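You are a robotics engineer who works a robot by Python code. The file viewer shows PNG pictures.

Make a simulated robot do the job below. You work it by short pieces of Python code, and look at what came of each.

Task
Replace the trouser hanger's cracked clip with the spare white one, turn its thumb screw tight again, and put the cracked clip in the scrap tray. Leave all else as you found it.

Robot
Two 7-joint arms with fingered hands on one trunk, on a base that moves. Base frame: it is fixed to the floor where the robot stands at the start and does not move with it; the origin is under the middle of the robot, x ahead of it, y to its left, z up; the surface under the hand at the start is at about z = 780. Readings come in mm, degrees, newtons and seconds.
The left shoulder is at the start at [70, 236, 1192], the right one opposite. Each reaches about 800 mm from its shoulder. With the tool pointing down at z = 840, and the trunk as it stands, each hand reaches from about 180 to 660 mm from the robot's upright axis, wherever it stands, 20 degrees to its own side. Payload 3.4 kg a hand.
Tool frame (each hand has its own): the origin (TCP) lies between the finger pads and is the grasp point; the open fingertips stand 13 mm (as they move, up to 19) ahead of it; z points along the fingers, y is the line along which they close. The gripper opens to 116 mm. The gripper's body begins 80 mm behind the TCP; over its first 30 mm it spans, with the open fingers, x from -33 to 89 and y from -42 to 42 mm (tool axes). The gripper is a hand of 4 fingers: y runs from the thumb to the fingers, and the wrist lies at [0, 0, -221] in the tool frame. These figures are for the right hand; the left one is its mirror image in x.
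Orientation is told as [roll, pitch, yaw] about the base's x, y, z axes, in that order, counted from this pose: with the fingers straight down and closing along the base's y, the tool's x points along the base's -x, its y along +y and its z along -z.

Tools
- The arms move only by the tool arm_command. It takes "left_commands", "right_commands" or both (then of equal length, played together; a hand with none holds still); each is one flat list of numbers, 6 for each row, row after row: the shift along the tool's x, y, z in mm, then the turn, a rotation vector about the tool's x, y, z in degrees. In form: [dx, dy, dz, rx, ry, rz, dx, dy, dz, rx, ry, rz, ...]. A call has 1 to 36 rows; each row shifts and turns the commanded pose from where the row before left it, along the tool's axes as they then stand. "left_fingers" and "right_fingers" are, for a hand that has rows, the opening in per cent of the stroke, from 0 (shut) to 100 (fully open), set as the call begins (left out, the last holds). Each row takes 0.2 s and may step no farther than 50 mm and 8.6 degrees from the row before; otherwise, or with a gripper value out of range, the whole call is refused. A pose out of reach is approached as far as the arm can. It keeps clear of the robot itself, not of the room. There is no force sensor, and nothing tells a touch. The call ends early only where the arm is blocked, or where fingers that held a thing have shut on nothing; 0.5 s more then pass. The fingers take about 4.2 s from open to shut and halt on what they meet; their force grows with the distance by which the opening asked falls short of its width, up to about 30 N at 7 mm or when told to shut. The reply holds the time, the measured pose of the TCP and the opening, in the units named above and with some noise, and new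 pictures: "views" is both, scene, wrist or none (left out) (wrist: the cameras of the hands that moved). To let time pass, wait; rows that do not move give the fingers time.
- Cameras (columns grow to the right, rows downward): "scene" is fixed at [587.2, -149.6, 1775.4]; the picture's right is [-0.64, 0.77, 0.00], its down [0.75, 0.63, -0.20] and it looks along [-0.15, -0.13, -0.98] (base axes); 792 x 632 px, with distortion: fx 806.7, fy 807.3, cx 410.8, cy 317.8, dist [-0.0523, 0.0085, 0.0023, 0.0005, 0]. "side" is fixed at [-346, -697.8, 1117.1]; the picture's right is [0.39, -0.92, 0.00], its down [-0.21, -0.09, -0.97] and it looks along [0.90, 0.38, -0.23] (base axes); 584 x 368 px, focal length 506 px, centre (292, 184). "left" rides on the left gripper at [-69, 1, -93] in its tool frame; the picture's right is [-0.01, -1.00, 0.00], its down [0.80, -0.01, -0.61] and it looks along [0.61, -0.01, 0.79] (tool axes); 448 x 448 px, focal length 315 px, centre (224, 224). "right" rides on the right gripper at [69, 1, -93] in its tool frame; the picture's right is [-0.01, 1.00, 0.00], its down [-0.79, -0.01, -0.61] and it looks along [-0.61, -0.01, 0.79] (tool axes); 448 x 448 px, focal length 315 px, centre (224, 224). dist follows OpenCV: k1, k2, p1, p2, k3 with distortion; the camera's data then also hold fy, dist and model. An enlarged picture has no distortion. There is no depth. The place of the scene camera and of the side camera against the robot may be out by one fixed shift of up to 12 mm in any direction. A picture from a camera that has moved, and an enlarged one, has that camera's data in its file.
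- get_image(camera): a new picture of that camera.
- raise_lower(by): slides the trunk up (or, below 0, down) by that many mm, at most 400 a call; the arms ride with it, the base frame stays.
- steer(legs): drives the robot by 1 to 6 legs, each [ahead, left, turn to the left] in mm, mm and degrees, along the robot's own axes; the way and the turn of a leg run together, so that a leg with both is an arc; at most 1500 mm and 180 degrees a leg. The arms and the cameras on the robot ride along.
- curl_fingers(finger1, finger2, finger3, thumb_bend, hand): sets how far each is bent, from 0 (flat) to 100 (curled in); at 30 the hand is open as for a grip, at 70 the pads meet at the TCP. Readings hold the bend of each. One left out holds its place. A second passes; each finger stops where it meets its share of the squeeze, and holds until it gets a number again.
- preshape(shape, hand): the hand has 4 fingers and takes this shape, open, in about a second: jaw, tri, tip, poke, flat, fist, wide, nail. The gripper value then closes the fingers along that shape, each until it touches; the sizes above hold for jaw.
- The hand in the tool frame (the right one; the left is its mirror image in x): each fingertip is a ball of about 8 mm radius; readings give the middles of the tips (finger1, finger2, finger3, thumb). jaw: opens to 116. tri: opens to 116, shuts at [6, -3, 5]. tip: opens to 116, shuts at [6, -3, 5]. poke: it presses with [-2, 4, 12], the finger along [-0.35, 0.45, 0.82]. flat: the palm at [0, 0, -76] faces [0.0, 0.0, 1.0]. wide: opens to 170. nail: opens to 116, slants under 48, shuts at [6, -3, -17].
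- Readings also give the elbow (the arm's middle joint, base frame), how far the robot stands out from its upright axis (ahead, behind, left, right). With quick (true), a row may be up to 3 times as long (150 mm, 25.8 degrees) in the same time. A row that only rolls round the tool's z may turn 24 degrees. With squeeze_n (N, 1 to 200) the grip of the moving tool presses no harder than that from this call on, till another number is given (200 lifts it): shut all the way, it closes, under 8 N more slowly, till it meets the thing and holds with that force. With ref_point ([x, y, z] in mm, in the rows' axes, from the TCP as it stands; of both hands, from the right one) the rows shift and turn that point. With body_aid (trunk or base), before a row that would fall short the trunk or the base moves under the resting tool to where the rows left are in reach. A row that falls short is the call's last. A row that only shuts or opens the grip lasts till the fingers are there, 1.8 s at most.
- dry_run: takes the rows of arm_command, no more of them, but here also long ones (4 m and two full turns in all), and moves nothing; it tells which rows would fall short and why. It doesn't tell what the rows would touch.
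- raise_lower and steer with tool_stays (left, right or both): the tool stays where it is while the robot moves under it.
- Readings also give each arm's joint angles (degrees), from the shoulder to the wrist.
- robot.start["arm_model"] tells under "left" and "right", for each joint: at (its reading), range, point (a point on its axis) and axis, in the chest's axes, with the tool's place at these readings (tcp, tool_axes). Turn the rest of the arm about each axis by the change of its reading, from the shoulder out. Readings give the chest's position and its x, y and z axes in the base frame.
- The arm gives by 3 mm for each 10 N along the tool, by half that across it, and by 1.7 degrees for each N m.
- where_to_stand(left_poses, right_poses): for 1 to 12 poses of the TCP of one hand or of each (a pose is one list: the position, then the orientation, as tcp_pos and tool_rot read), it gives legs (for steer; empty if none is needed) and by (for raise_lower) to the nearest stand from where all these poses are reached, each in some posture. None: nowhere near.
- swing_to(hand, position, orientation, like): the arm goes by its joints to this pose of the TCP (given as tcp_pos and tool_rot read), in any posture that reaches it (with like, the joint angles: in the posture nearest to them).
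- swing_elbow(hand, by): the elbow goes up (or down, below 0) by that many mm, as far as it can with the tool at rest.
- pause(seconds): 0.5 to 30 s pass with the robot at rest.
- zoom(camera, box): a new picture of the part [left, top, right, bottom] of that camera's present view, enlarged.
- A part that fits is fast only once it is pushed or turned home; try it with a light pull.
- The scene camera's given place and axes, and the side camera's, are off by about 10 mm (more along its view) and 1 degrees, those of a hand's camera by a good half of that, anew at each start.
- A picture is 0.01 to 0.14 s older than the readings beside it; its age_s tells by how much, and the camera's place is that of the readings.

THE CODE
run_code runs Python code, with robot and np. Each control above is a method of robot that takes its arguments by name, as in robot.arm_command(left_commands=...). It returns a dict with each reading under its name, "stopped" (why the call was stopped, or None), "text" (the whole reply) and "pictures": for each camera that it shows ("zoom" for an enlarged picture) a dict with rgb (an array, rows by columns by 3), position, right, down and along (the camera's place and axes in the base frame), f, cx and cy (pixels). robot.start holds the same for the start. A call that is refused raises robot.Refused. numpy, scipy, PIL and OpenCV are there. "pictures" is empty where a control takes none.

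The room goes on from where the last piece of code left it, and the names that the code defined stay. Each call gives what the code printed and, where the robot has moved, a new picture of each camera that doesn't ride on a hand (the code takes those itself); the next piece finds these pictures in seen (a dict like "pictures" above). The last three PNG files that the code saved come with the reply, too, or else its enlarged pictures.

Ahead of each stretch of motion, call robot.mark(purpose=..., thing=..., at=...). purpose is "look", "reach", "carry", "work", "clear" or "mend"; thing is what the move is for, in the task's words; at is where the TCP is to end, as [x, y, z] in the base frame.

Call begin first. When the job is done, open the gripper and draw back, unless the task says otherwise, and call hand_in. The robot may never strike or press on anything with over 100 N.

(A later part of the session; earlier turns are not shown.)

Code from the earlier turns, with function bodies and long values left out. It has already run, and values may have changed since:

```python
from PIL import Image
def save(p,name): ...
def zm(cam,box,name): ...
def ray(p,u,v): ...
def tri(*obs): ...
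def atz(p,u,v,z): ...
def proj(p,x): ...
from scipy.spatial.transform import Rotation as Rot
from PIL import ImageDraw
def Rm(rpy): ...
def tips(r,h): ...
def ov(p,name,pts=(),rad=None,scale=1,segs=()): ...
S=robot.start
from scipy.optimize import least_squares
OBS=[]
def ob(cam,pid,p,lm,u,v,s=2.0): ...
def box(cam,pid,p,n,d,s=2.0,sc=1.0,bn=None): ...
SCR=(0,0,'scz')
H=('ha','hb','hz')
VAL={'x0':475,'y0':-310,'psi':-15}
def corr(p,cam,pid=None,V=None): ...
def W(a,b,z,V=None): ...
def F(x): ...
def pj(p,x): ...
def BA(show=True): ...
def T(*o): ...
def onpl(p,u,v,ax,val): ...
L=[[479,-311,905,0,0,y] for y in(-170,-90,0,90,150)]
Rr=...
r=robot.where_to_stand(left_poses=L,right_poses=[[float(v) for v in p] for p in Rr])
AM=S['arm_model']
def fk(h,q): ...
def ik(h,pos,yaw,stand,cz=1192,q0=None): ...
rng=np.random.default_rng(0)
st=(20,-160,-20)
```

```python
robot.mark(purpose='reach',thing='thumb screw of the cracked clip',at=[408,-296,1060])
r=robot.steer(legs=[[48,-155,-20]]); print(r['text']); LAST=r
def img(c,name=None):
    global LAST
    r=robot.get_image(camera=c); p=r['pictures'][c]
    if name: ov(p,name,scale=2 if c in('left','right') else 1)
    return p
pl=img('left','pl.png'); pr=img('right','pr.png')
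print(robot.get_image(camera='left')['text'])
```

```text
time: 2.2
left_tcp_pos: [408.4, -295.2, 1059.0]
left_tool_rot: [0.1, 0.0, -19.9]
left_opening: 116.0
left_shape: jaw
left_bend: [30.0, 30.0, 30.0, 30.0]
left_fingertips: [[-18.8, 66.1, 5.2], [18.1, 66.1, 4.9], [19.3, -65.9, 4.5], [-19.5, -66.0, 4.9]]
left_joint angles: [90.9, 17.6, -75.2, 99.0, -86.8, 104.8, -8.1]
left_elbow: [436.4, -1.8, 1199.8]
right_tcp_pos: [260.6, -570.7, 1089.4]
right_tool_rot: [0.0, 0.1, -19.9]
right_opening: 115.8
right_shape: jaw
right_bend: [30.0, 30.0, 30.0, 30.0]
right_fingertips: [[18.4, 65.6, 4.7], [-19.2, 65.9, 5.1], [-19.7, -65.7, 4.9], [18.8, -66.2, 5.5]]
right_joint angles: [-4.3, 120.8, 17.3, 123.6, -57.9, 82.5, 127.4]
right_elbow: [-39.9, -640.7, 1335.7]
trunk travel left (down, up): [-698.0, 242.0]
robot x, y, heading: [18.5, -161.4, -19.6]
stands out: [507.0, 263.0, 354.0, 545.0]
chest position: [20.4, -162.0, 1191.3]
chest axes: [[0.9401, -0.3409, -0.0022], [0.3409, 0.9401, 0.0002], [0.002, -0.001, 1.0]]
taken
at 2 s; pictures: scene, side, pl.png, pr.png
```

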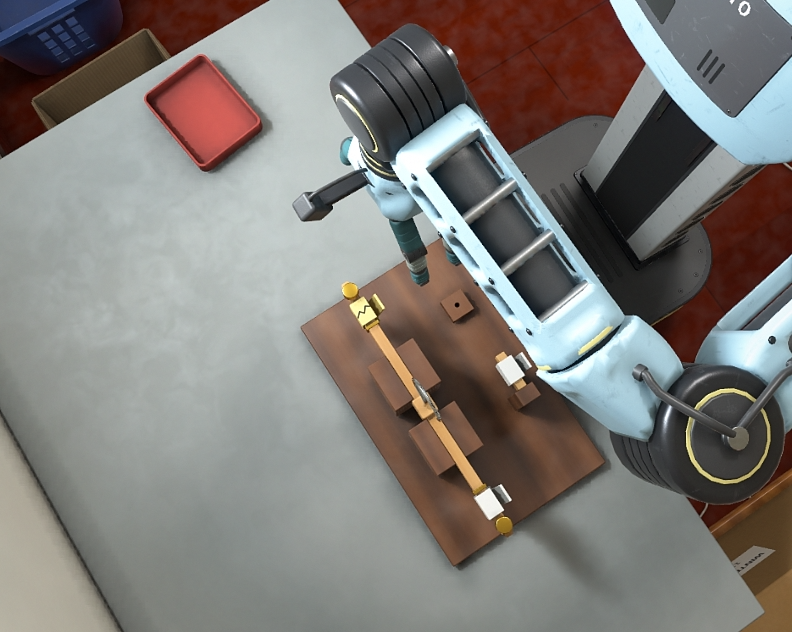

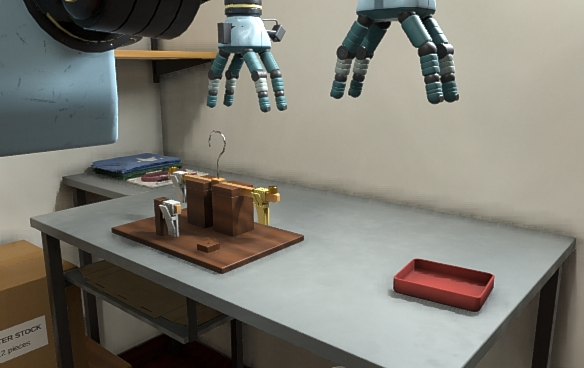

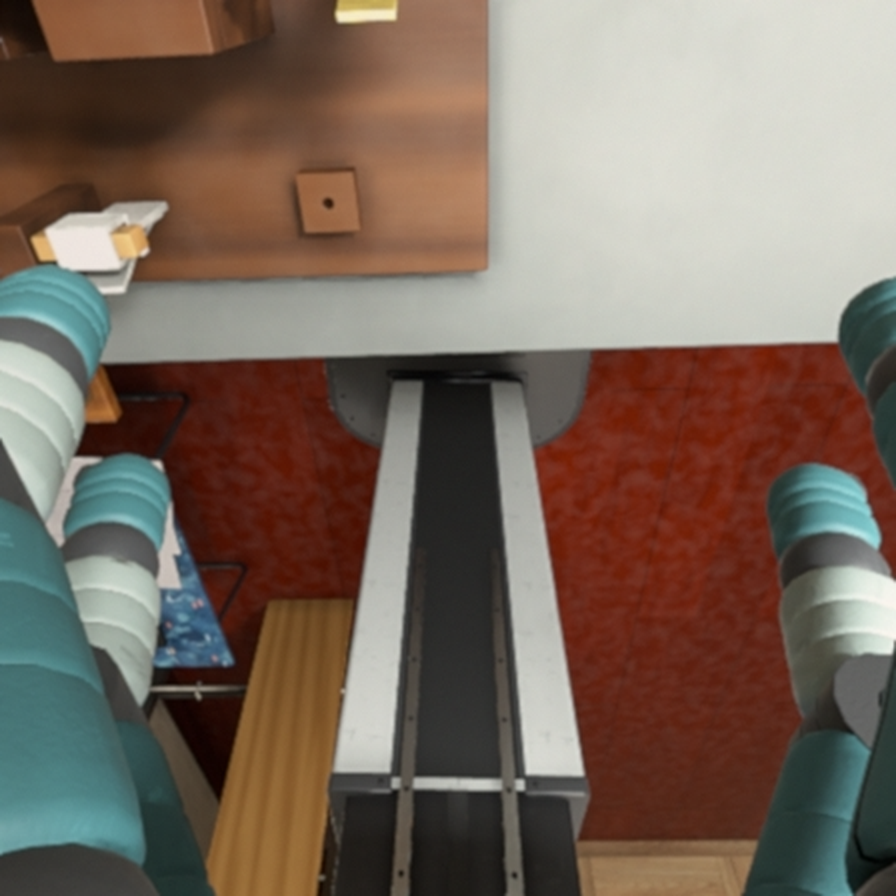

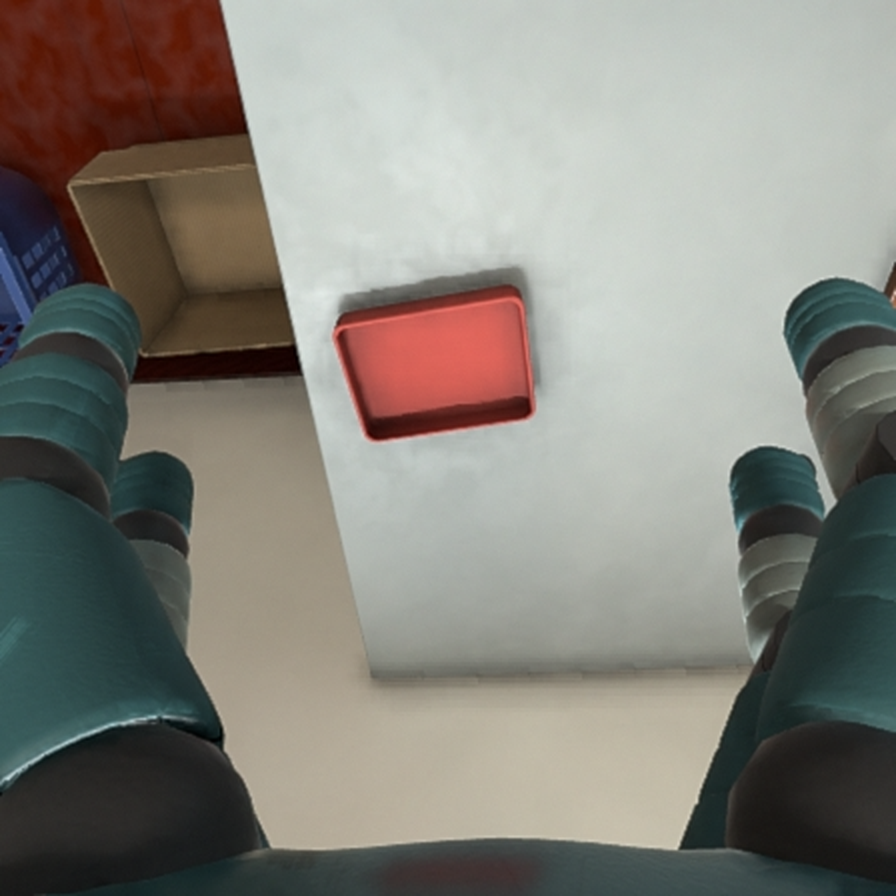

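```python
l2=zm('left',[0,0,260,160],'l2.png')
CMD={h:(np.array(LAST[h+'_tcp_pos'],float),Rm([0,0,-19.95])) for h in('left','right')}
def rows_from(h,poses):
    p,R=CMD[h]; out=[]
    for p2,R2 in poses:
        out+=list(R.T@(np.array(p2)-p))+list(Rot.from_matrix(R.T@R2).as_rotvec(degrees=True)); p,R=np.array(p2,float),R2
    return [float(round(v,4)) for v in out]
def show(r,h):
    print(h,'t',r['time'],'stop',r['stopped'],'pos',r[h+'_tcp_pos'],'F',F(r[h+'_tcp_pos']),'cmd-meas',(CMD[h][0]-r[h+'_tcp_pos']).round(1),'rot',r[h+'_tool_rot'],'open',r[h+'_opening'])
    print('  tips',r[h+'_fingertips'],'bend',r[h+'_bend'],'q',r[h+'_joint angles'],'chest z',r['chest position'][2])
def go(h,poses,fingers=None,**kw):
    global LAST
    a={h+'_commands':rows_from(h,poses)}
    if fingers is not None: a[h+'_fingers']=fingers
    r=robot.arm_command(**a,**kw); LAST=r
    if r['stopped']: CMD[h]=(np.array(r[h+'_tcp_pos'],float),Rm(r[h+'_tool_rot'])); print(r['text'])
    else: CMD[h]=(np.array(poses[-1][0],float),poses[-1][1])
    show(r,h); return r
def dry(h,poses):
    print(robot.dry_run(**{h+'_commands':rows_from(h,poses)})['text'])
def ease(n):
    v=np.minimum(1,np.minimum(np.arange(1,n+1),np.arange(n,0,-1))/2.0); return np.cumsum(v)/v.sum()
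def line(h,p,y0,y1,n,via=None):
    p0=CMD[h][0]; p=np.array(p,float); via=(p0+p)/2 if via is None else np.array(via,float)
    return [((1-t)**2*p0+2*t*(1-t)*via+t*t*p,Rm([0,0,y0+(y1-y0)*t])) for t in ease(n)]
tgt=W(0,0,950)-Rm([0,0,-152])@np.array([-6,-3,0.])
P=line('left',tgt,-19.95,-152,17,via=[tgt[0],tgt[1],1030])
dry('left',P)
robot.mark(purpose='reach',thing='thumb screw of the cracked clip',at=[float(v) for v in tgt])
r=robot.preshape(shape='tri',hand='left'); show(r,'left')
r=go('left',P,fingers=28)
l3=img('left','pl.png')
s1=zm('side',[235,150,310,215],'s1.png')
```

```text
every row is in reach
left fingertips at the last pose, as now bent (base frame): [[499.0, -377.0, 946.0], [532.0, -359.0, 946.0], [470.0, -243.0, 947.0], [436.0, -261.0, 947.0]]
left t 3.1 stop None pos [406.9, -296.4, 1059.2] F [  -7.38  -73.43 1059.2 ] cmd-meas [ 1.5  1.2 -0.2] rot [0.1, 0.0, -19.9] open 116.0
  tips [[-18.8, 66.1, 5.2], [18.1, 66.1, 4.9], [19.3, -65.9, 4.5], [-19.5, -66.0, 4.9]] bend [30.0, 30.0, 30.0, 30.0] q [90.9, 17.6, -75.2, 98.9, -86.8, 104.8, -8.1] chest z 1191.7
left t 7.9 stop None pos [483.1, -310.2, 951.7] F [  1.73   3.47 951.7 ] cmd-meas [ 2.9 -0.5 -1.7] rot [0.0, 0.1, -152.1] open 33.5
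  tips [[-18.7, 24.2, 3.4], [18.6, 23.4, 3.9], [19.1, -23.7, 4.8], [-19.1, -23.9, 4.1]] bend [59.0, 59.0, 59.0, 58.0] q [86.5, 16.5, -88.5, 83.4, -93.6, 90.1, -155.4] chest z 1191.5
at 8 s; pictures: scene, side, l2.png, pl.png, s1.png
```

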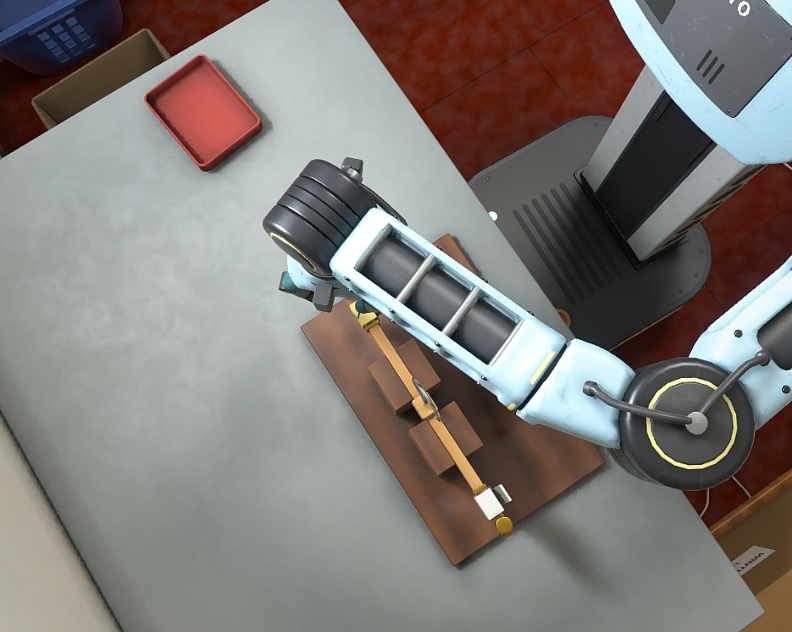

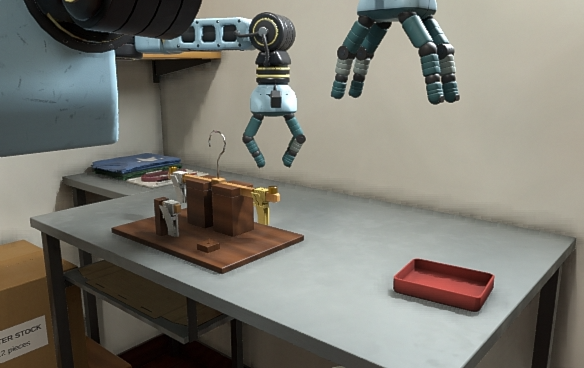

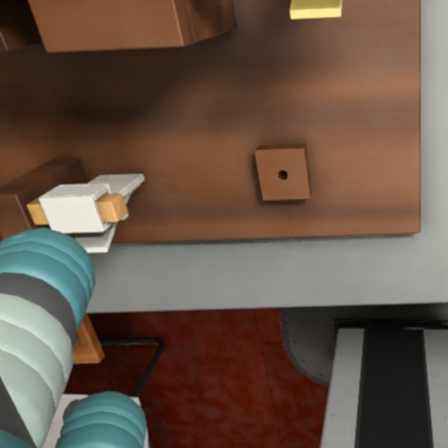

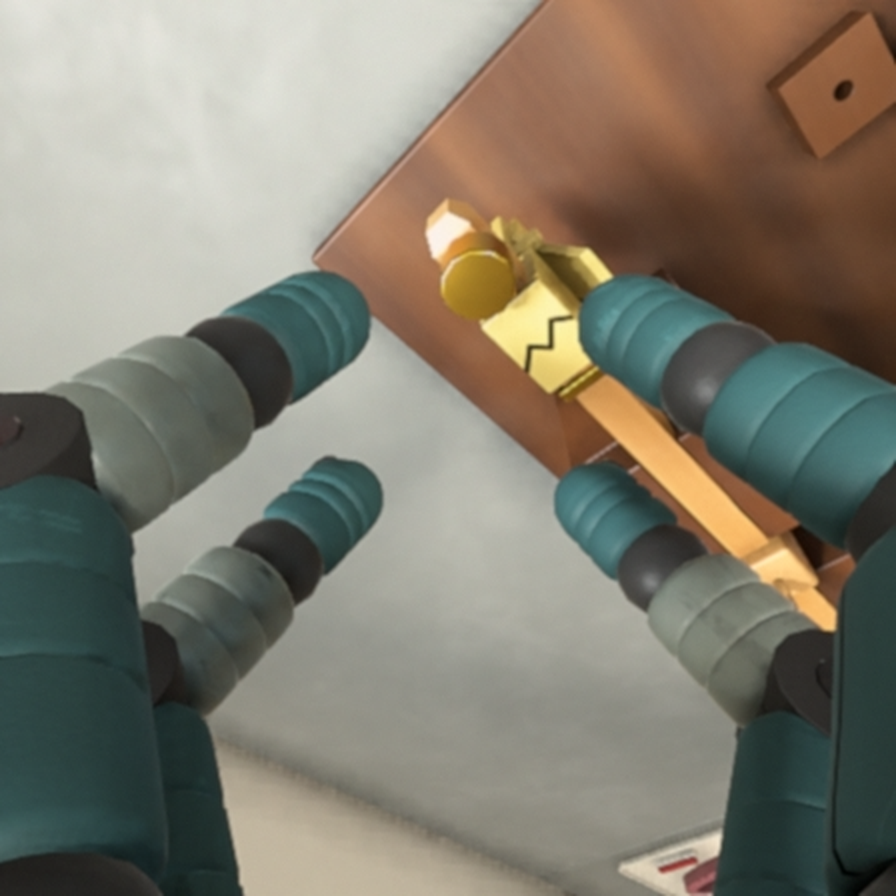

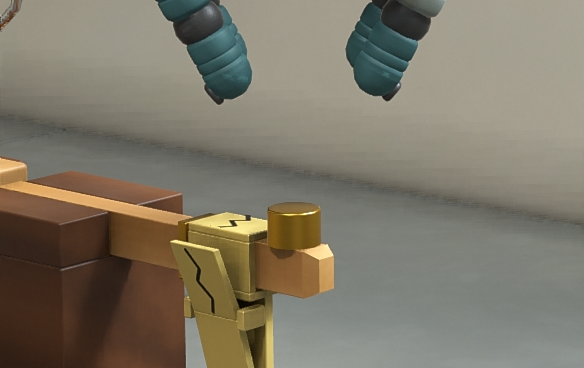

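```python
print(LAST['left_shape'])
ps=[robot.get_image(camera='left')['pictures']['left'] for i in range(6)]
print(np.array([p['position'] for p in ps])); print(np.array([p['along'] for p in ps]))
print(l2['position'],pl['position'],l3['position'])
l4=zm('left',[200,90,320,210],'l4.png'); ov(l4,'l4.png',scale=2)
ov(l2,'l2.png',scale=2)
print(robot.get_image(camera='left').keys())
```

```text
tri
[[ 422.5 -343.5 1047.2]
 [ 422.5 -343.5 1047.2]
 [ 422.5 -343.5 1047.2]
 [ 422.5 -343.5 1047.2]
 [ 422.5 -343.5 1047.2]
 [ 422.5 -343.5 1047.2]]
[[ 0.5337  0.2905 -0.7943]
 [ 0.5337  0.2905 -0.7943]
 [ 0.5337  0.2905 -0.7943]
 [ 0.5337  0.2905 -0.7943]
 [ 0.5337  0.2905 -0.7943]
 [ 0.5337  0.2905 -0.7943]]
[ 473.6 -317.2 1153.8] [ 473.6 -317.2 1153.8] [ 422.5 -343.5 1047.2]
dict_keys(['stopped', 'text', 'taken', 'pictures'])
at 8 s; pictures: l4.png, l2.png
```

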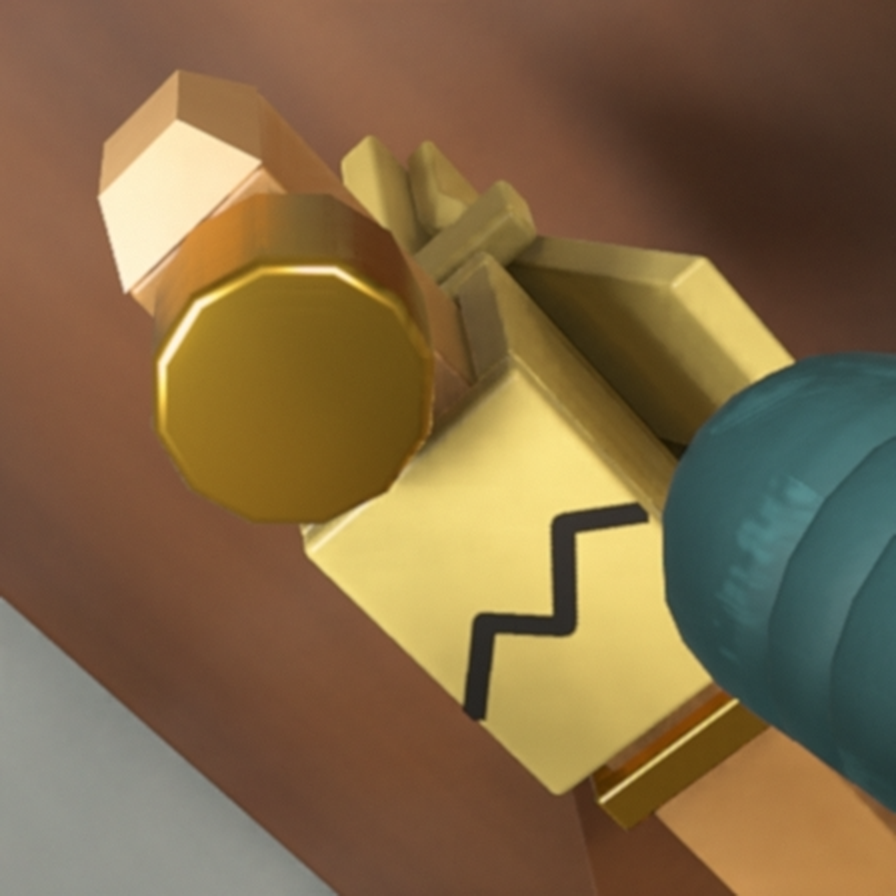

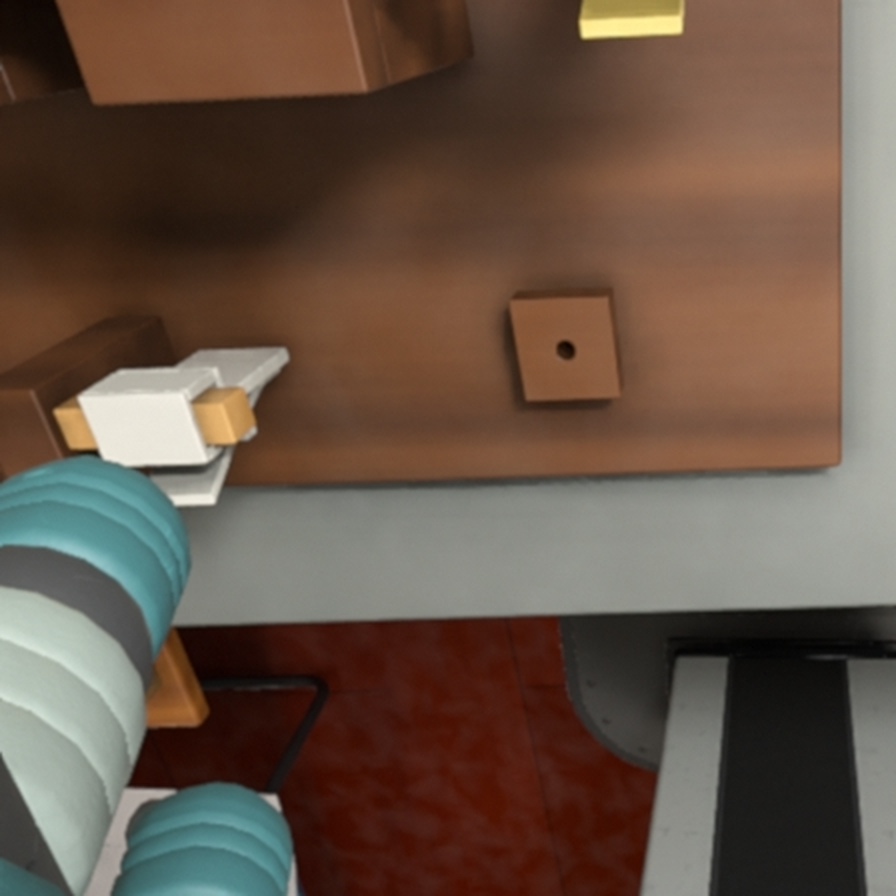

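```python
from scipy.ndimage import map_coordinates, gaussian_filter
def tipfit(cam,u,v,r,a0,a1,dbg=None):
    p=robot.zoom(camera=cam,box=[int(u-40),int(v-40),int(u+40),int(v+40)])['pictures']['zoom']; k=p['f']/314.9
    uc,vc=(u-224)*k+p['cx'],(v-224)*k+p['cy']; im=p['rgb'].astype(float)
    t=gaussian_filter(((im[...,1]+im[...,2])/2-im[...,0])/(im.sum(2)/3+10),1); E=[]
    for a in np.radians(np.linspace(a0,a1,30)):
        rr=np.arange(.6*r*k,1.4*r*k,.25); s=map_coordinates(t,[vc+rr*np.sin(a)-.5,uc+rr*np.cos(a)-.5],order=1)
        th=(s[:20].mean()+s[-20:].mean())/2*0.8; i=np.argmax(s<th); E.append((uc+rr[i]*np.cos(a),vc+rr[i]*np.sin(a)))
    E=np.array(E); D=np.c_[(E[:,0]-p['cx'])/p['f'],(E[:,1]-p['cy'])/p['f'],np.ones(len(E))]; D/=np.linalg.norm(D,axis=1)[:,None]
    def f(x):
        c=np.array([x[0],x[1],1]);c/=np.linalg.norm(c); return (np.arccos(D@c)-x[2])*p['f']
    s=least_squares(f,[(u-224)/315,(v-224)/315,r/315],loss='soft_l1'); x=s.x
    I=Image.fromarray(p['rgb'].astype(np.uint8));d=ImageDraw.Draw(I)
    for e in E: d.ellipse([e[0]-1,e[1]-1,e[0]+1,e[1]+1],fill=(255,0,0))
    cu,cv,cr=x[0]*p['f']+p['cx'],x[1]*p['f']+p['cy'],x[2]*p['f']*(1+x[0]**2+x[1]**2)**.75; d.ellipse([cu-cr,cv-cr,cu+cr,cv+cr],outline=(255,255,0))
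    return (round(224+314.9*x[0],2),round(224+314.9*x[1],2),round(1/np.sin(x[2]),2),round(np.abs(s.fun).mean(),2)),I
def sheet(ims,name,cols=2):
    w,h=ims[0].size; M=Image.new('RGB',(w*cols,h*((len(ims)+cols-1)//cols)))
    for i,I in enumerate(ims): M.paste(I,(w*(i%cols),h*(i//cols)))
    M.save(name)
TF=[tipfit('left',161,159.5,24,-70,50),tipfit('left',171,249.5,20.5,-60,45),tipfit('left',298,251,20.5,140,270),tipfit('left',314.5,161.5,24.5,125,260)]
print([t[0] for t in TF]); sheet([t[1] for t in TF],'tf.png')
```

```text
[(np.float64(161.05), np.float64(160.69), np.float64(13.39), np.float64(1.81)), (np.float64(170.71), np.float64(249.65), np.float64(15.43), np.float64(0.37)), (np.float64(296.99), np.float64(251.33), np.float64(16.18), np.float64(0.56)), (np.float64(313.98), np.float64(162.74), np.float64(13.34), np.float64(1.09))]
at 8 s; pictures: tf.png
```

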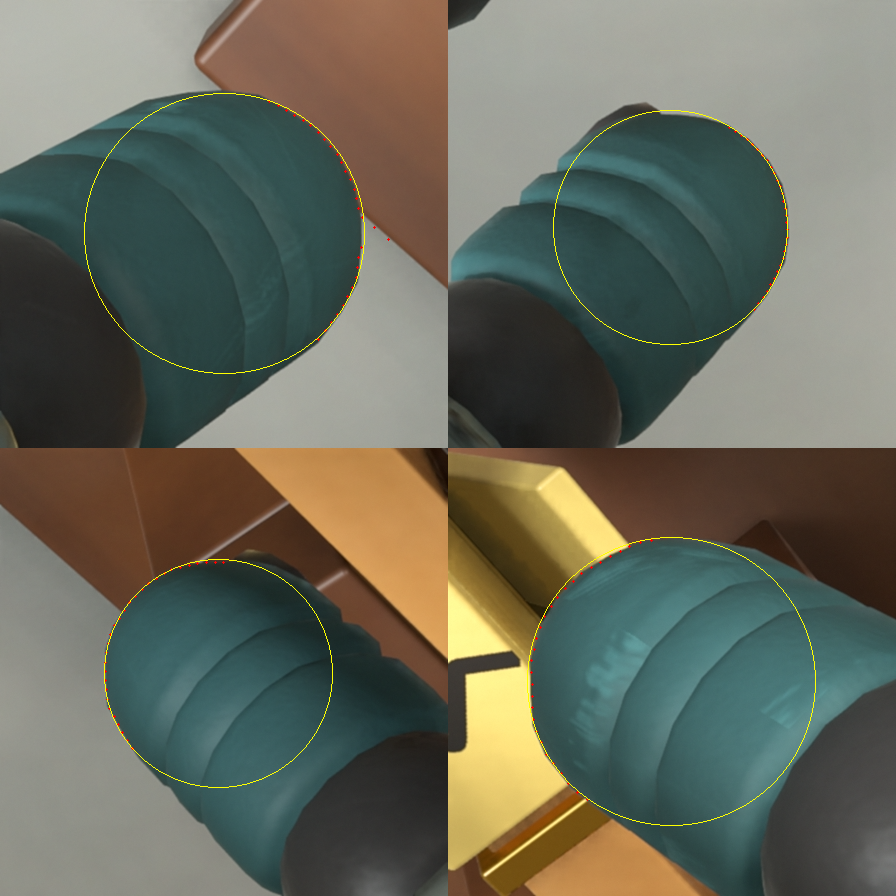

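```python
def mount(h):
    s=1 if h=='left' else -1
    al=np.array([s*.608,-.0053,.794]);al/=np.linalg.norm(al); ri=np.array([-.0087,-s,0.]);ri-=al*(ri@al);ri/=np.linalg.norm(ri)
    return dict(position=np.array([-69.*s,.6,-93.3]),right=ri,down=np.cross(al,ri),along=al,f=314.9,cx=224.,cy=224.)
MT={h:mount(h) for h in('left','right')}
OBS[:]=[o for o in OBS if not(o[0] in MT and not isinstance(o[3],tuple))]
for x,t in zip([(-19,24,4.2),(19,24,4.2),(19,-24,4.2),(-19,-24,4.2)],TF): ob('left',None,MT['left'],np.array(x,float),t[0][0]-.5,t[0][1]-.5,1.2)
for x,uv in zip([(-19,66,5),(19,66,5),(19,-66,5),(-19,-66,5)],[(26,161),(57.5,250),(407.5,256),(446,166.5)]): ob('left',None,MT['left'],np.array(x,float),*uv,3)
for x,uv in zip([(19,66,5),(-19,66,5),(-19,-66,5),(19,-66,5)],[(418,165.5),(386,244),(75,246.5),(42,168)]): ob('right',None,MT['right'],np.array(x,float),*uv,3)
ob('left','l1',l2,H,565/2,350/2,1)
box('left','l1',l2,'h',{'00':(620,397),'10':(525,402),'11':(510,299),'01':(608,295)},1,2)
box('left','l1',l2,'s',{'00':(209,462),'11':(79,397),'01':(185,392)},1,2)
box('left','l1',l2,'b',{'00':(840,465)},1,2)
box('left','l1',l2,'k',{'00':(366,92),'10':(93,104)},1,2)
ob('left','l2',l4,SCR,293/2,392/2,1.5)
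box('left','l2',l4,'c',{'00':(519,363),'01':(305,551),'11':(558,797)},2.5,2)
ob('left','l2',l3,H,843/2,90/2,.7)
box('left','l2',l3,'h',{'00':(868,12),'01':(777,88),'11':(819,159)},.8,2)
box('left','l2',l3,'b',{'01':(314,262)},1,2)
import inspect
def BA(show=True):
    pri={}
    for cam in('scene','side','left','right'):
        k=1 if cam in('scene','side') else .55
        for i in range(6): pri[f'{cam}{i}']=k*(10 if i<3 else 1)
    for o in OBS:
        if o[1]:
            for i in range(6): pri[f'{o[1]}_{i}']=.9 if i<3 else .1
        if isinstance(o[3],tuple):
            for j,t in enumerate(o[3]):
                if isinstance(t,str): VAL.setdefault(t,850 if j==2 else 0)
    for k in pri: VAL.setdefault(k,0)
    ks=list(VAL)
    def res(x):
        V=dict(zip(ks,x));out=[];cache={}
        for cam,pid,p,lm,u,v,s in OBS:
            if id(p) not in cache: cache[id(p)]=corr(p,cam,pid,V)
            X=W(*lm,V) if isinstance(lm,tuple) else lm
            out+=list((pj(cache[id(p)],X)-[u+.5,v+.5])/s)
        return np.array(out+[V[k]/s for k,s in pri.items()])
    r=least_squares(res,np.array([VAL[k] for k in ks],float),x_scale='jac')
    VAL.update(zip(ks,r.x)); sd=dict(zip(ks,np.sqrt(np.diag(np.linalg.pinv(r.jac.T@r.jac)))))
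    if show: print(' '.join(f'{k}={VAL[k]:.2f}({sd[k]:.2f})' for k in ks if k[-2:] not in('_3','_4','_5')))
    e=r.fun[:2*len(OBS)].reshape(-1,2); print('rms',np.sqrt((e**2).mean()))
    for o,x in zip(OBS,e):
        if np.abs(x).max()>2.2: print('out',o[0],o[1],o[3],o[4:6],x.round(1))
BA()
def toolpose(h,p,pid=None):
    c=corr(p,h,pid); m=corr(MT[h],h); C=np.array([c['right'],c['down'],c['along']]).T; M=np.array([m['right'],m['down'],m['along']]).T
    R=C@M.T; return c['position']-R@m['position'],R
tp,tR=toolpose('left',l3,'l2'); print('tcp by vision',tp,'knob top in tool',tR.T@(W(*SCR)-tp))
cs1=corr(s1,'side'); ov(cs1,'s1.png',[tp+tR@np.array(x) for x in[(-19,24,4.2),(19,24,4.2),(19,-24,4.2),(-19,-24,4.2)]]+[W(*SCR)],8,2)
```

```text
x0=478.79(0.62) y0=-310.60(0.56) psi=-17.00(0.15) scz=899.75(0.84) s2a=299.71(0.80) ha=65.24(0.43) hb=-104.82(0.46) hz=804.66(1.03) ca0=11.81(0.27) cb0=-9.58(0.28) cz=890.98(0.82) ca1=39.57(0.32) cb1=9.48(0.28) sa0=154.10(0.47) sb0=-114.02(0.41) sz=864.24(0.73) sa1=181.57(0.51) sb1=-95.25(0.38) ba0=-18.45(0.48) bb0=-148.88(0.64) bz=792.04(1.28) bb1=68.79(0.75) ba1=318.26(1.05) ka0=80.75(0.46) kb0=-29.16(0.35) kz=887.91(0.86) ka1=137.24(0.54) kb1=29.60(0.46) ma0=163.71(0.70) ma1=218.67(0.82) ha0=50.36(0.37) hb0=-119.58(0.48) ha1=79.95(0.42) hb1=-89.80(0.41) pa0=192.60(0.54) pb0=-116.26(0.43) pz=865.60(0.74) pa1=209.33(0.56) pb1=-93.25(0.40) scene0=8.79(2.49) scene1=11.12(2.64) scene2=8.26(1.93) scene3=-0.55(0.18) scene4=0.26(0.17) scene5=0.18(0.15) side0=3.57(2.55) side1=-2.09(2.96) side2=1.26(2.91) side3=-0.12(0.20) side4=0.06(0.17) side5=0.32(0.12) left0=-3.08(0.40) left1=0.10(0.39) left2=9.76(0.49) left3=0.10(0.17) left4=-0.43(0.17) left5=-0.38(0.14) right0=-3.43(0.98) right1=-0.31(0.84) right2=-2.77(0.85) right3=-0.36(0.24) right4=0.46(0.26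) right5=0.06(0.17) r0_0=0.52(0.77) r0_1=0.32(0.78) r0_2=-0.44(0.79) l0_0=0.45(0.72) l0_1=0.12(0.73) l0_2=-0.38(0.80) l1_0=0.37(0.71) l1_1=0.26(0.71) l1_2=0.20(0.72) l2_0=-0.66(0.57) l2_1=0.18(0.63) l2_2=0.60(0.76)
rms 0.5155704560440552
tcp by vision [ 483.86339045 -310.9681557   953.47759297] knob top in tool [-4.26268047 -2.67754031 53.73290795]
at 8 s; pictures: s1.png
```

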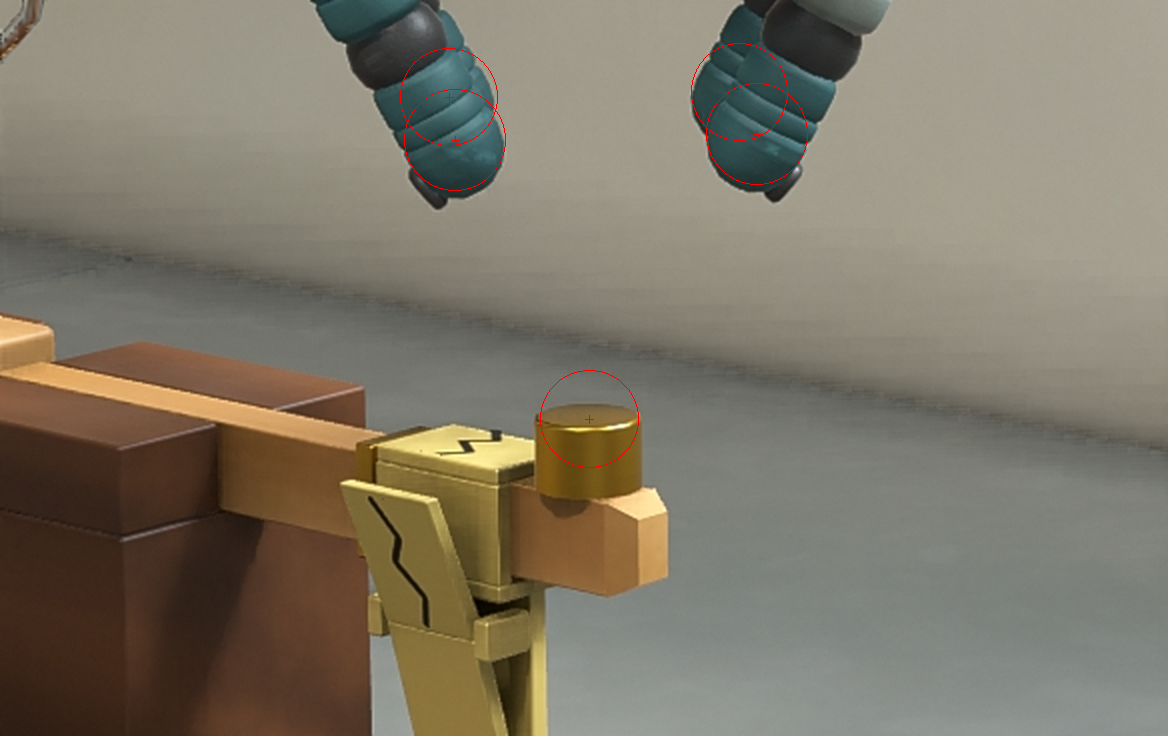

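```python
def toolpose(h,p,pid=None,V=None):
    c=corr(p,h,pid,V); m=corr(MT[h],h,None,V); C=np.array([c['right'],c['down'],c['along']]).T; M=np.array([m['right'],m['down'],m['along']]).T
    R=C@M.T; return c['position']-R@m['position'],R
def BA(show=True):
    pri={}
    for cam in('scene','side','left','right'):
        k=1 if cam in('scene','side') else .55
        for i in range(6): pri[f'{cam}{i}']=k*(10 if i<3 else 1)
    for o in OBS:
        if o[1]:
            for i in range(6): pri[f'{o[1]}_{i}']=.9 if i<3 else .1
        if isinstance(o[3],tuple):
            for j,t in enumerate(o[3]):
                if isinstance(t,str): VAL.setdefault(t,850 if j==2 else 0)
    for k in pri: VAL.setdefault(k,0)
    ks=list(VAL)
    def res(x):
        V=dict(zip(ks,x));out=[];cache={}
        for cam,pid,p,lm,u,v,s in OBS:
            if id(p) not in cache: cache[id(p)]=corr(p,cam,pid,V)
            if isinstance(lm,list): a,b=toolpose(lm[0],lm[1],lm[2],V); X=a+b@np.array(lm[3])
            else: X=W(*lm,V) if isinstance(lm,tuple) else lm
            out+=list((pj(cache[id(p)],X)-[u+.5,v+.5])/s)
        return np.array(out+[V[k]/s for k,s in pri.items()])
    r=least_squares(res,np.array([VAL[k] for k in ks],float),x_scale='jac')
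    VAL.update(zip(ks,r.x)); sd=dict(zip(ks,np.sqrt(np.diag(np.linalg.pinv(r.jac.T@r.jac)))))
    if show: print(' '.join(f'{k}={VAL[k]:.2f}({sd[k]:.2f})' for k in ks if k[-2:] not in('_3','_4','_5')))
    else: print(' '.join(f'{k}={VAL[k]:.2f}' for k in('x0','y0','psi','scz','cz','sz')))
    e=r.fun[:2*len(OBS)].reshape(-1,2); print('rms',np.sqrt((e**2).mean()))
    for o,x in zip(OBS,e):
        if np.abs(x).max()>2.2: print('out',o[0],o[1],o[3] if not isinstance(o[3],list) else o[3][2:],o[4:6],x.round(1))
ob('side',None,s1,['left',l3,'l2',(-19,-24,4.2)],453/2-.5,147.5/2-.5,1)
ob('side',None,s1,['left',l3,'l2',(-19,24,4.2)],755/2-.5,141.5/2-.5,1)
ob('side',None,s1,SCR,588/2-.5,416/2-.5,.7)
BA(False)
tp,tR=toolpose('left',l3,'l2'); print('tcp by vision',tp)
CMD['left']=(tp,CMD['left'][1])
PIN=np.array([-19,0,4.2]); TILT=np.degrees(np.arctan2(19,225.2))
def RL(yaw): return Rm([0,0,yaw])@Rot.from_euler('y',TILT,degrees=True).as_matrix()
print(RL(0)@(PIN-[0,0,-221]))
def LP(pin,yaw): return (np.array(pin,float)-RL(yaw)@PIN,RL(yaw))
from scipy.spatial.transform import Slerp
def seg(h,pose,n,via=None,start=None):
    p0,Ra=start or CMD[h]; p,Rb=pose; via=(p0+p)/2 if via is None else np.array(via,float); sl=Slerp([0,1],Rot.from_matrix([Ra,Rb]))
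    return [((1-t)**2*p0+2*t*(1-t)*via+t*t*p,sl(min(t,1)).as_matrix()) for t in ease(n)]
def mark(pu,th,at): robot.mark(purpose=pu,thing=th,at=[float(round(v,1)) for v in at])
pin=W(0,0,VAL['cz']+13); g=LP(pin,-152)
mark('reach','thumb screw of the cracked clip',g[0])
r=go('left',seg('left',g,6,via=g[0]+[0,0,30]),fingers=21)
l5=img('left'); l6=zm('left',[160,90,320,250],'l6.png'); ov(l6,'l6.png',scale=2)
s2=zm('side',[240,160,300,210],'s2.png'); ov(s2,'s2.png',scale=2); ov(l5,'l5.png',scale=2)
```

```text
x0=478.61 y0=-310.66 psi=-17.05 scz=900.63 cz=891.46 sz=864.55
rms 0.5156956763365743
tcp by vision [ 484.21806132 -310.6178184   952.70214194]
[ 6.28258133e-16  0.00000000e+00 -2.26000088e+02]
left t 9.6 stop None pos [496.9, -301.6, 909.3] F [ 14.03  14.83 909.3 ] cmd-meas [-1.9 -0.3  0.9] rot [-0.4, 4.8, -152.1] open 25.5
  tips [[-19.4, 20.6, 4.6], [19.1, 20.4, 5.5], [17.8, -20.0, 3.8], [-18.7, -21.0, 4.3]] bend [62.0, 62.0, 62.0, 61.0] q [84.1, 16.2, -93.1, 83.2, -99.4, 86.9, -154.5] chest z 1191.5
at 10 s; pictures: scene, side, l6.png, s2.png, l5.png
```

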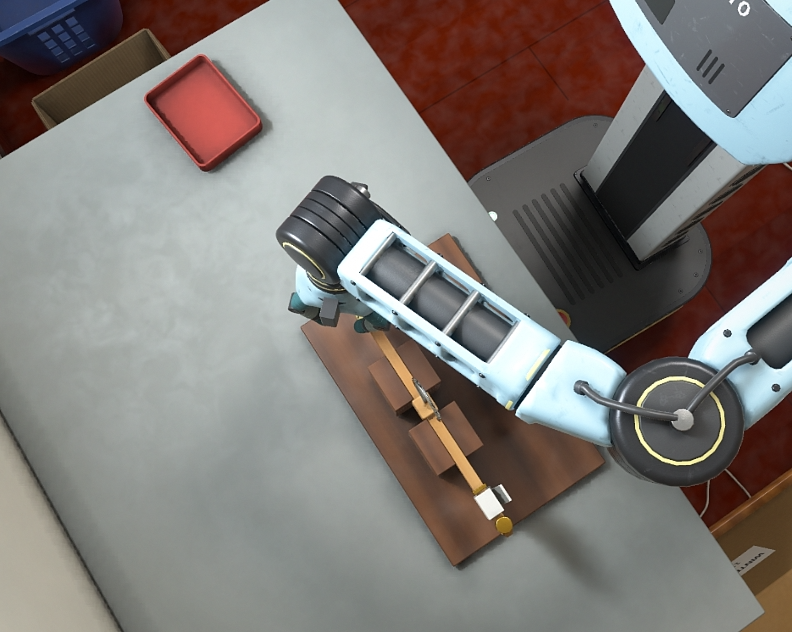

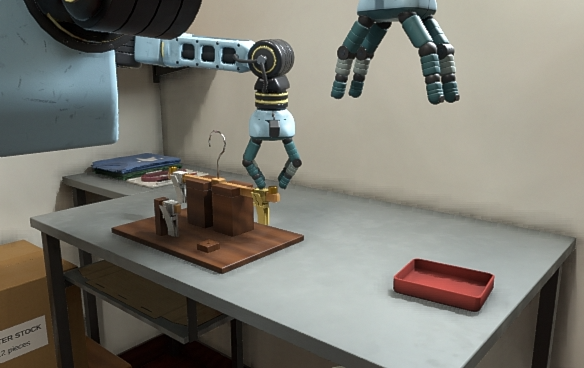

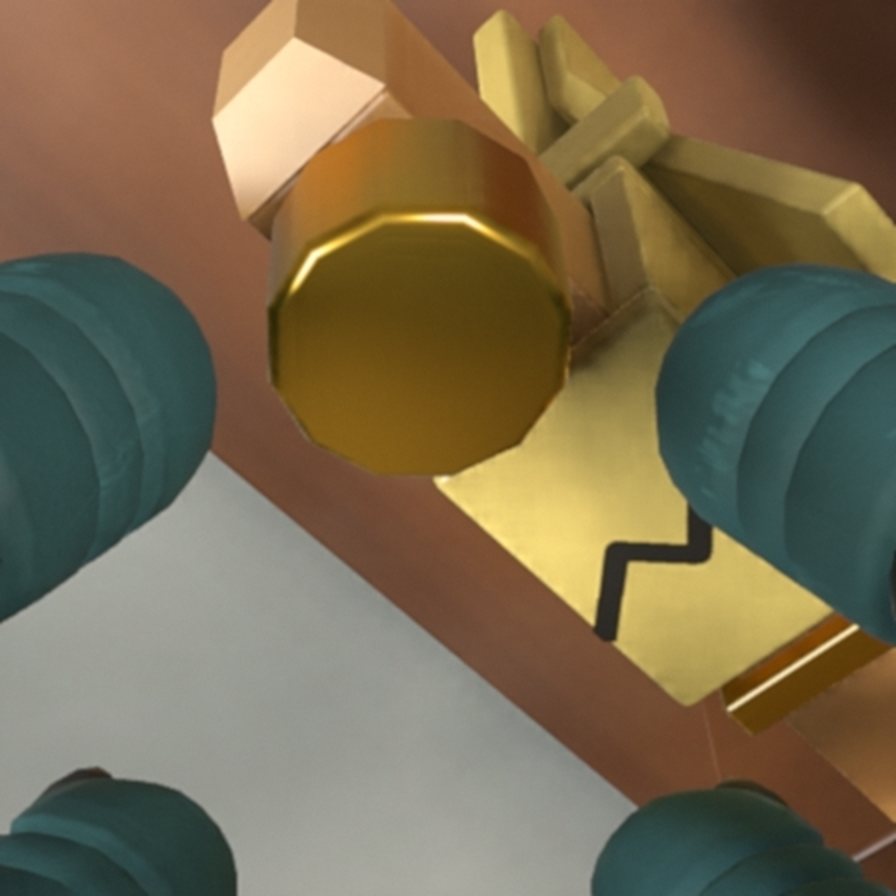

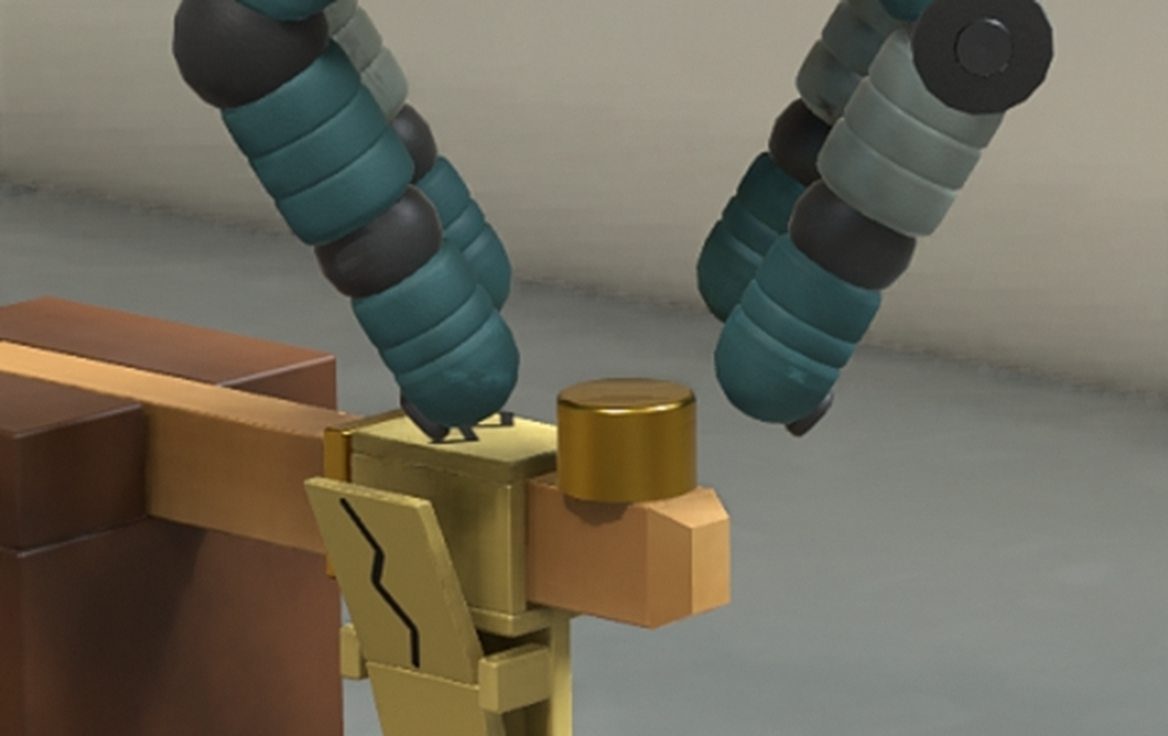

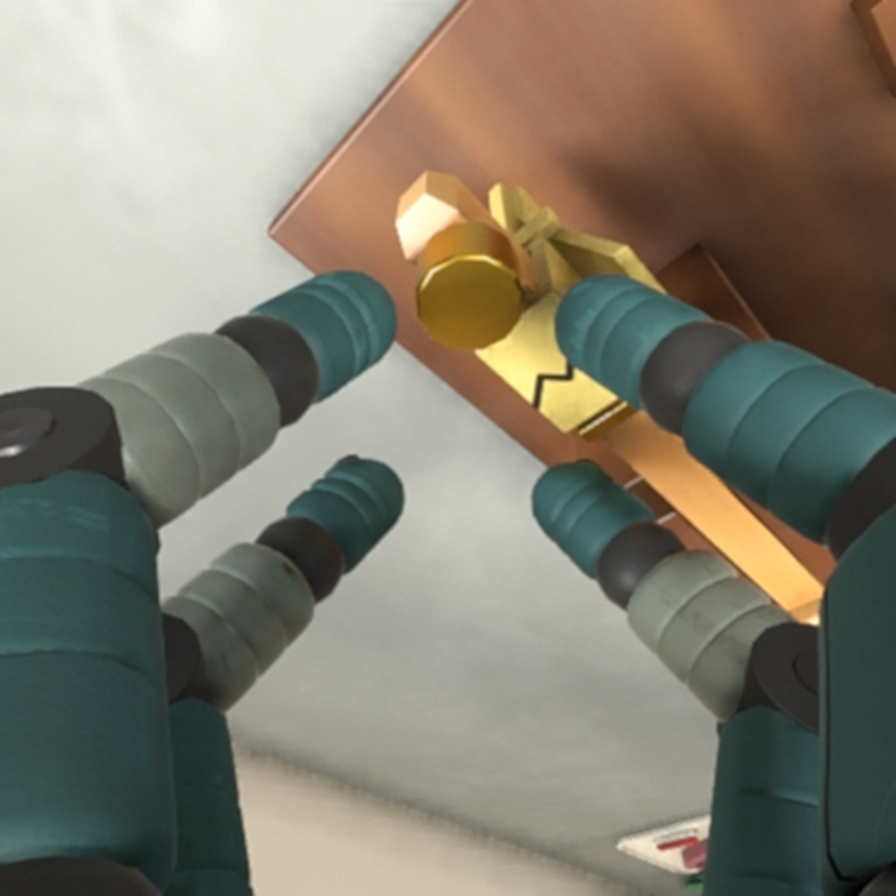

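```python
ob('left','l3',l6,SCR,419/2-.5,338/2-.5,1.5)
box('left','l3',l6,'c',{'00':(651,290),'01':(434,483),'11':(689,707)},2.5,2)
box('left','l3',l5,'b',{'01':(270,233)},1,2)
ob('side',None,s2,['left',l5,'l3',(-19,0,4.2)],616.5/2-.5,362/2-.5,1)
ob('side',None,s2,SCR,626/2-.5,393/2-.5,.7)
ob('left',None,MT['left'],np.array([-19,0,4.2]),160+437/5.6-.5,90+398/5.6-.5,.5)
BA(False)
tp,tR=toolpose('left',l5,'l3'); print('tcp',tp,'cmd',CMD['left'][0],'knob top in tool',tR.T@(W(*SCR)-tp),'pin-knob',tp+tR@PIN-W(*SCR))
a,b=corr(l6,'left','l3'),corr(s2,'side')
k=tri((a,419/2,338/2),(b,626/2,393/2)); m=tri((a,437/2,398/2),(b,616.5/2,362/2)); print(k,m,m[0]-k[0])
print('clip corner',tri((a,651/2,290/2),(b,512/2,463/2)))
```

```text
x0=478.72 y0=-310.53 psi=-17.01 scz=900.69 cz=891.55 sz=864.55
rms 0.5266533362546136
tcp [ 496.09364171 -300.25320401  910.15941484] cmd [ 495.01235936 -301.93752534  910.24411008] knob top in tool [-20.86708268   0.98628098   7.78700532] pin-knob [0.93490869 1.58788475 3.73536464]
(array([ 478.6, -310.5,  900.8]), [0.0, 0.0]) (array([ 479.6, -308.8,  904.4]), [0.1, 0.1]) [1.  1.7 3.6]
clip corner (array([ 473.2, -297.1,  891.7]), [0.0, 0.0])
at 10 s; pictures: none, as the robot has not moved
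```

```python
CMD['left']=(tp,CMD['left'][1])
KN=W(*SCR); pin=KN+[0,0,0.9]; g=LP(pin,-152)
mark('reach','thumb screw of the cracked clip',g[0])
r=go('left',[g])
r=go('left',[g],fingers=8)
def look(tag='',h='left',hb=[160,90,320,250],sb=[240,160,300,210]):
    a=zm(h,hb,'h.png'); ov(a,'h.png',scale=2)
    b=zm('side',sb,'s.png'); ov(b,'s.png',scale=2); return a,b
ha,sa=look()
```

```text
left t 10.3 stop None pos [493.5, -302.5, 907.5] F [ 12.    11.79 907.5 ] cmd-meas [ 1.6  0.7 -0.1] rot [-0.2, 4.9, -152.1] open 25.5
  tips [[-19.4, 20.6, 4.6], [19.1, 20.4, 5.5], [17.8, -20.0, 3.8], [-18.7, -21.0, 4.3]] bend [62.0, 62.0, 62.0, 61.0] q [83.9, 16.0, -93.3, 83.1, -99.7, 86.6, -154.2] chest z 1191.5
left t 11.8 stop None pos [493.2, -302.8, 907.9] F [ 11.62  11.59 907.9 ] cmd-meas [ 1.9  1.  -0.5] rot [-0.3, 4.9, -152.0] open 12.6
  tips [[-19.0, 7.3, 1.6], [19.0, 3.6, -0.3], [18.8, -6.3, 0.9], [-19.3, -7.7, 1.0]] bend [71.0, 73.0, 72.0, 67.0] q [83.9, 16.0, -93.2, 83.2, -99.6, 86.6, -154.2] chest z 1191.5
at 12 s; pictures: scene, side, h.png, s.png
```

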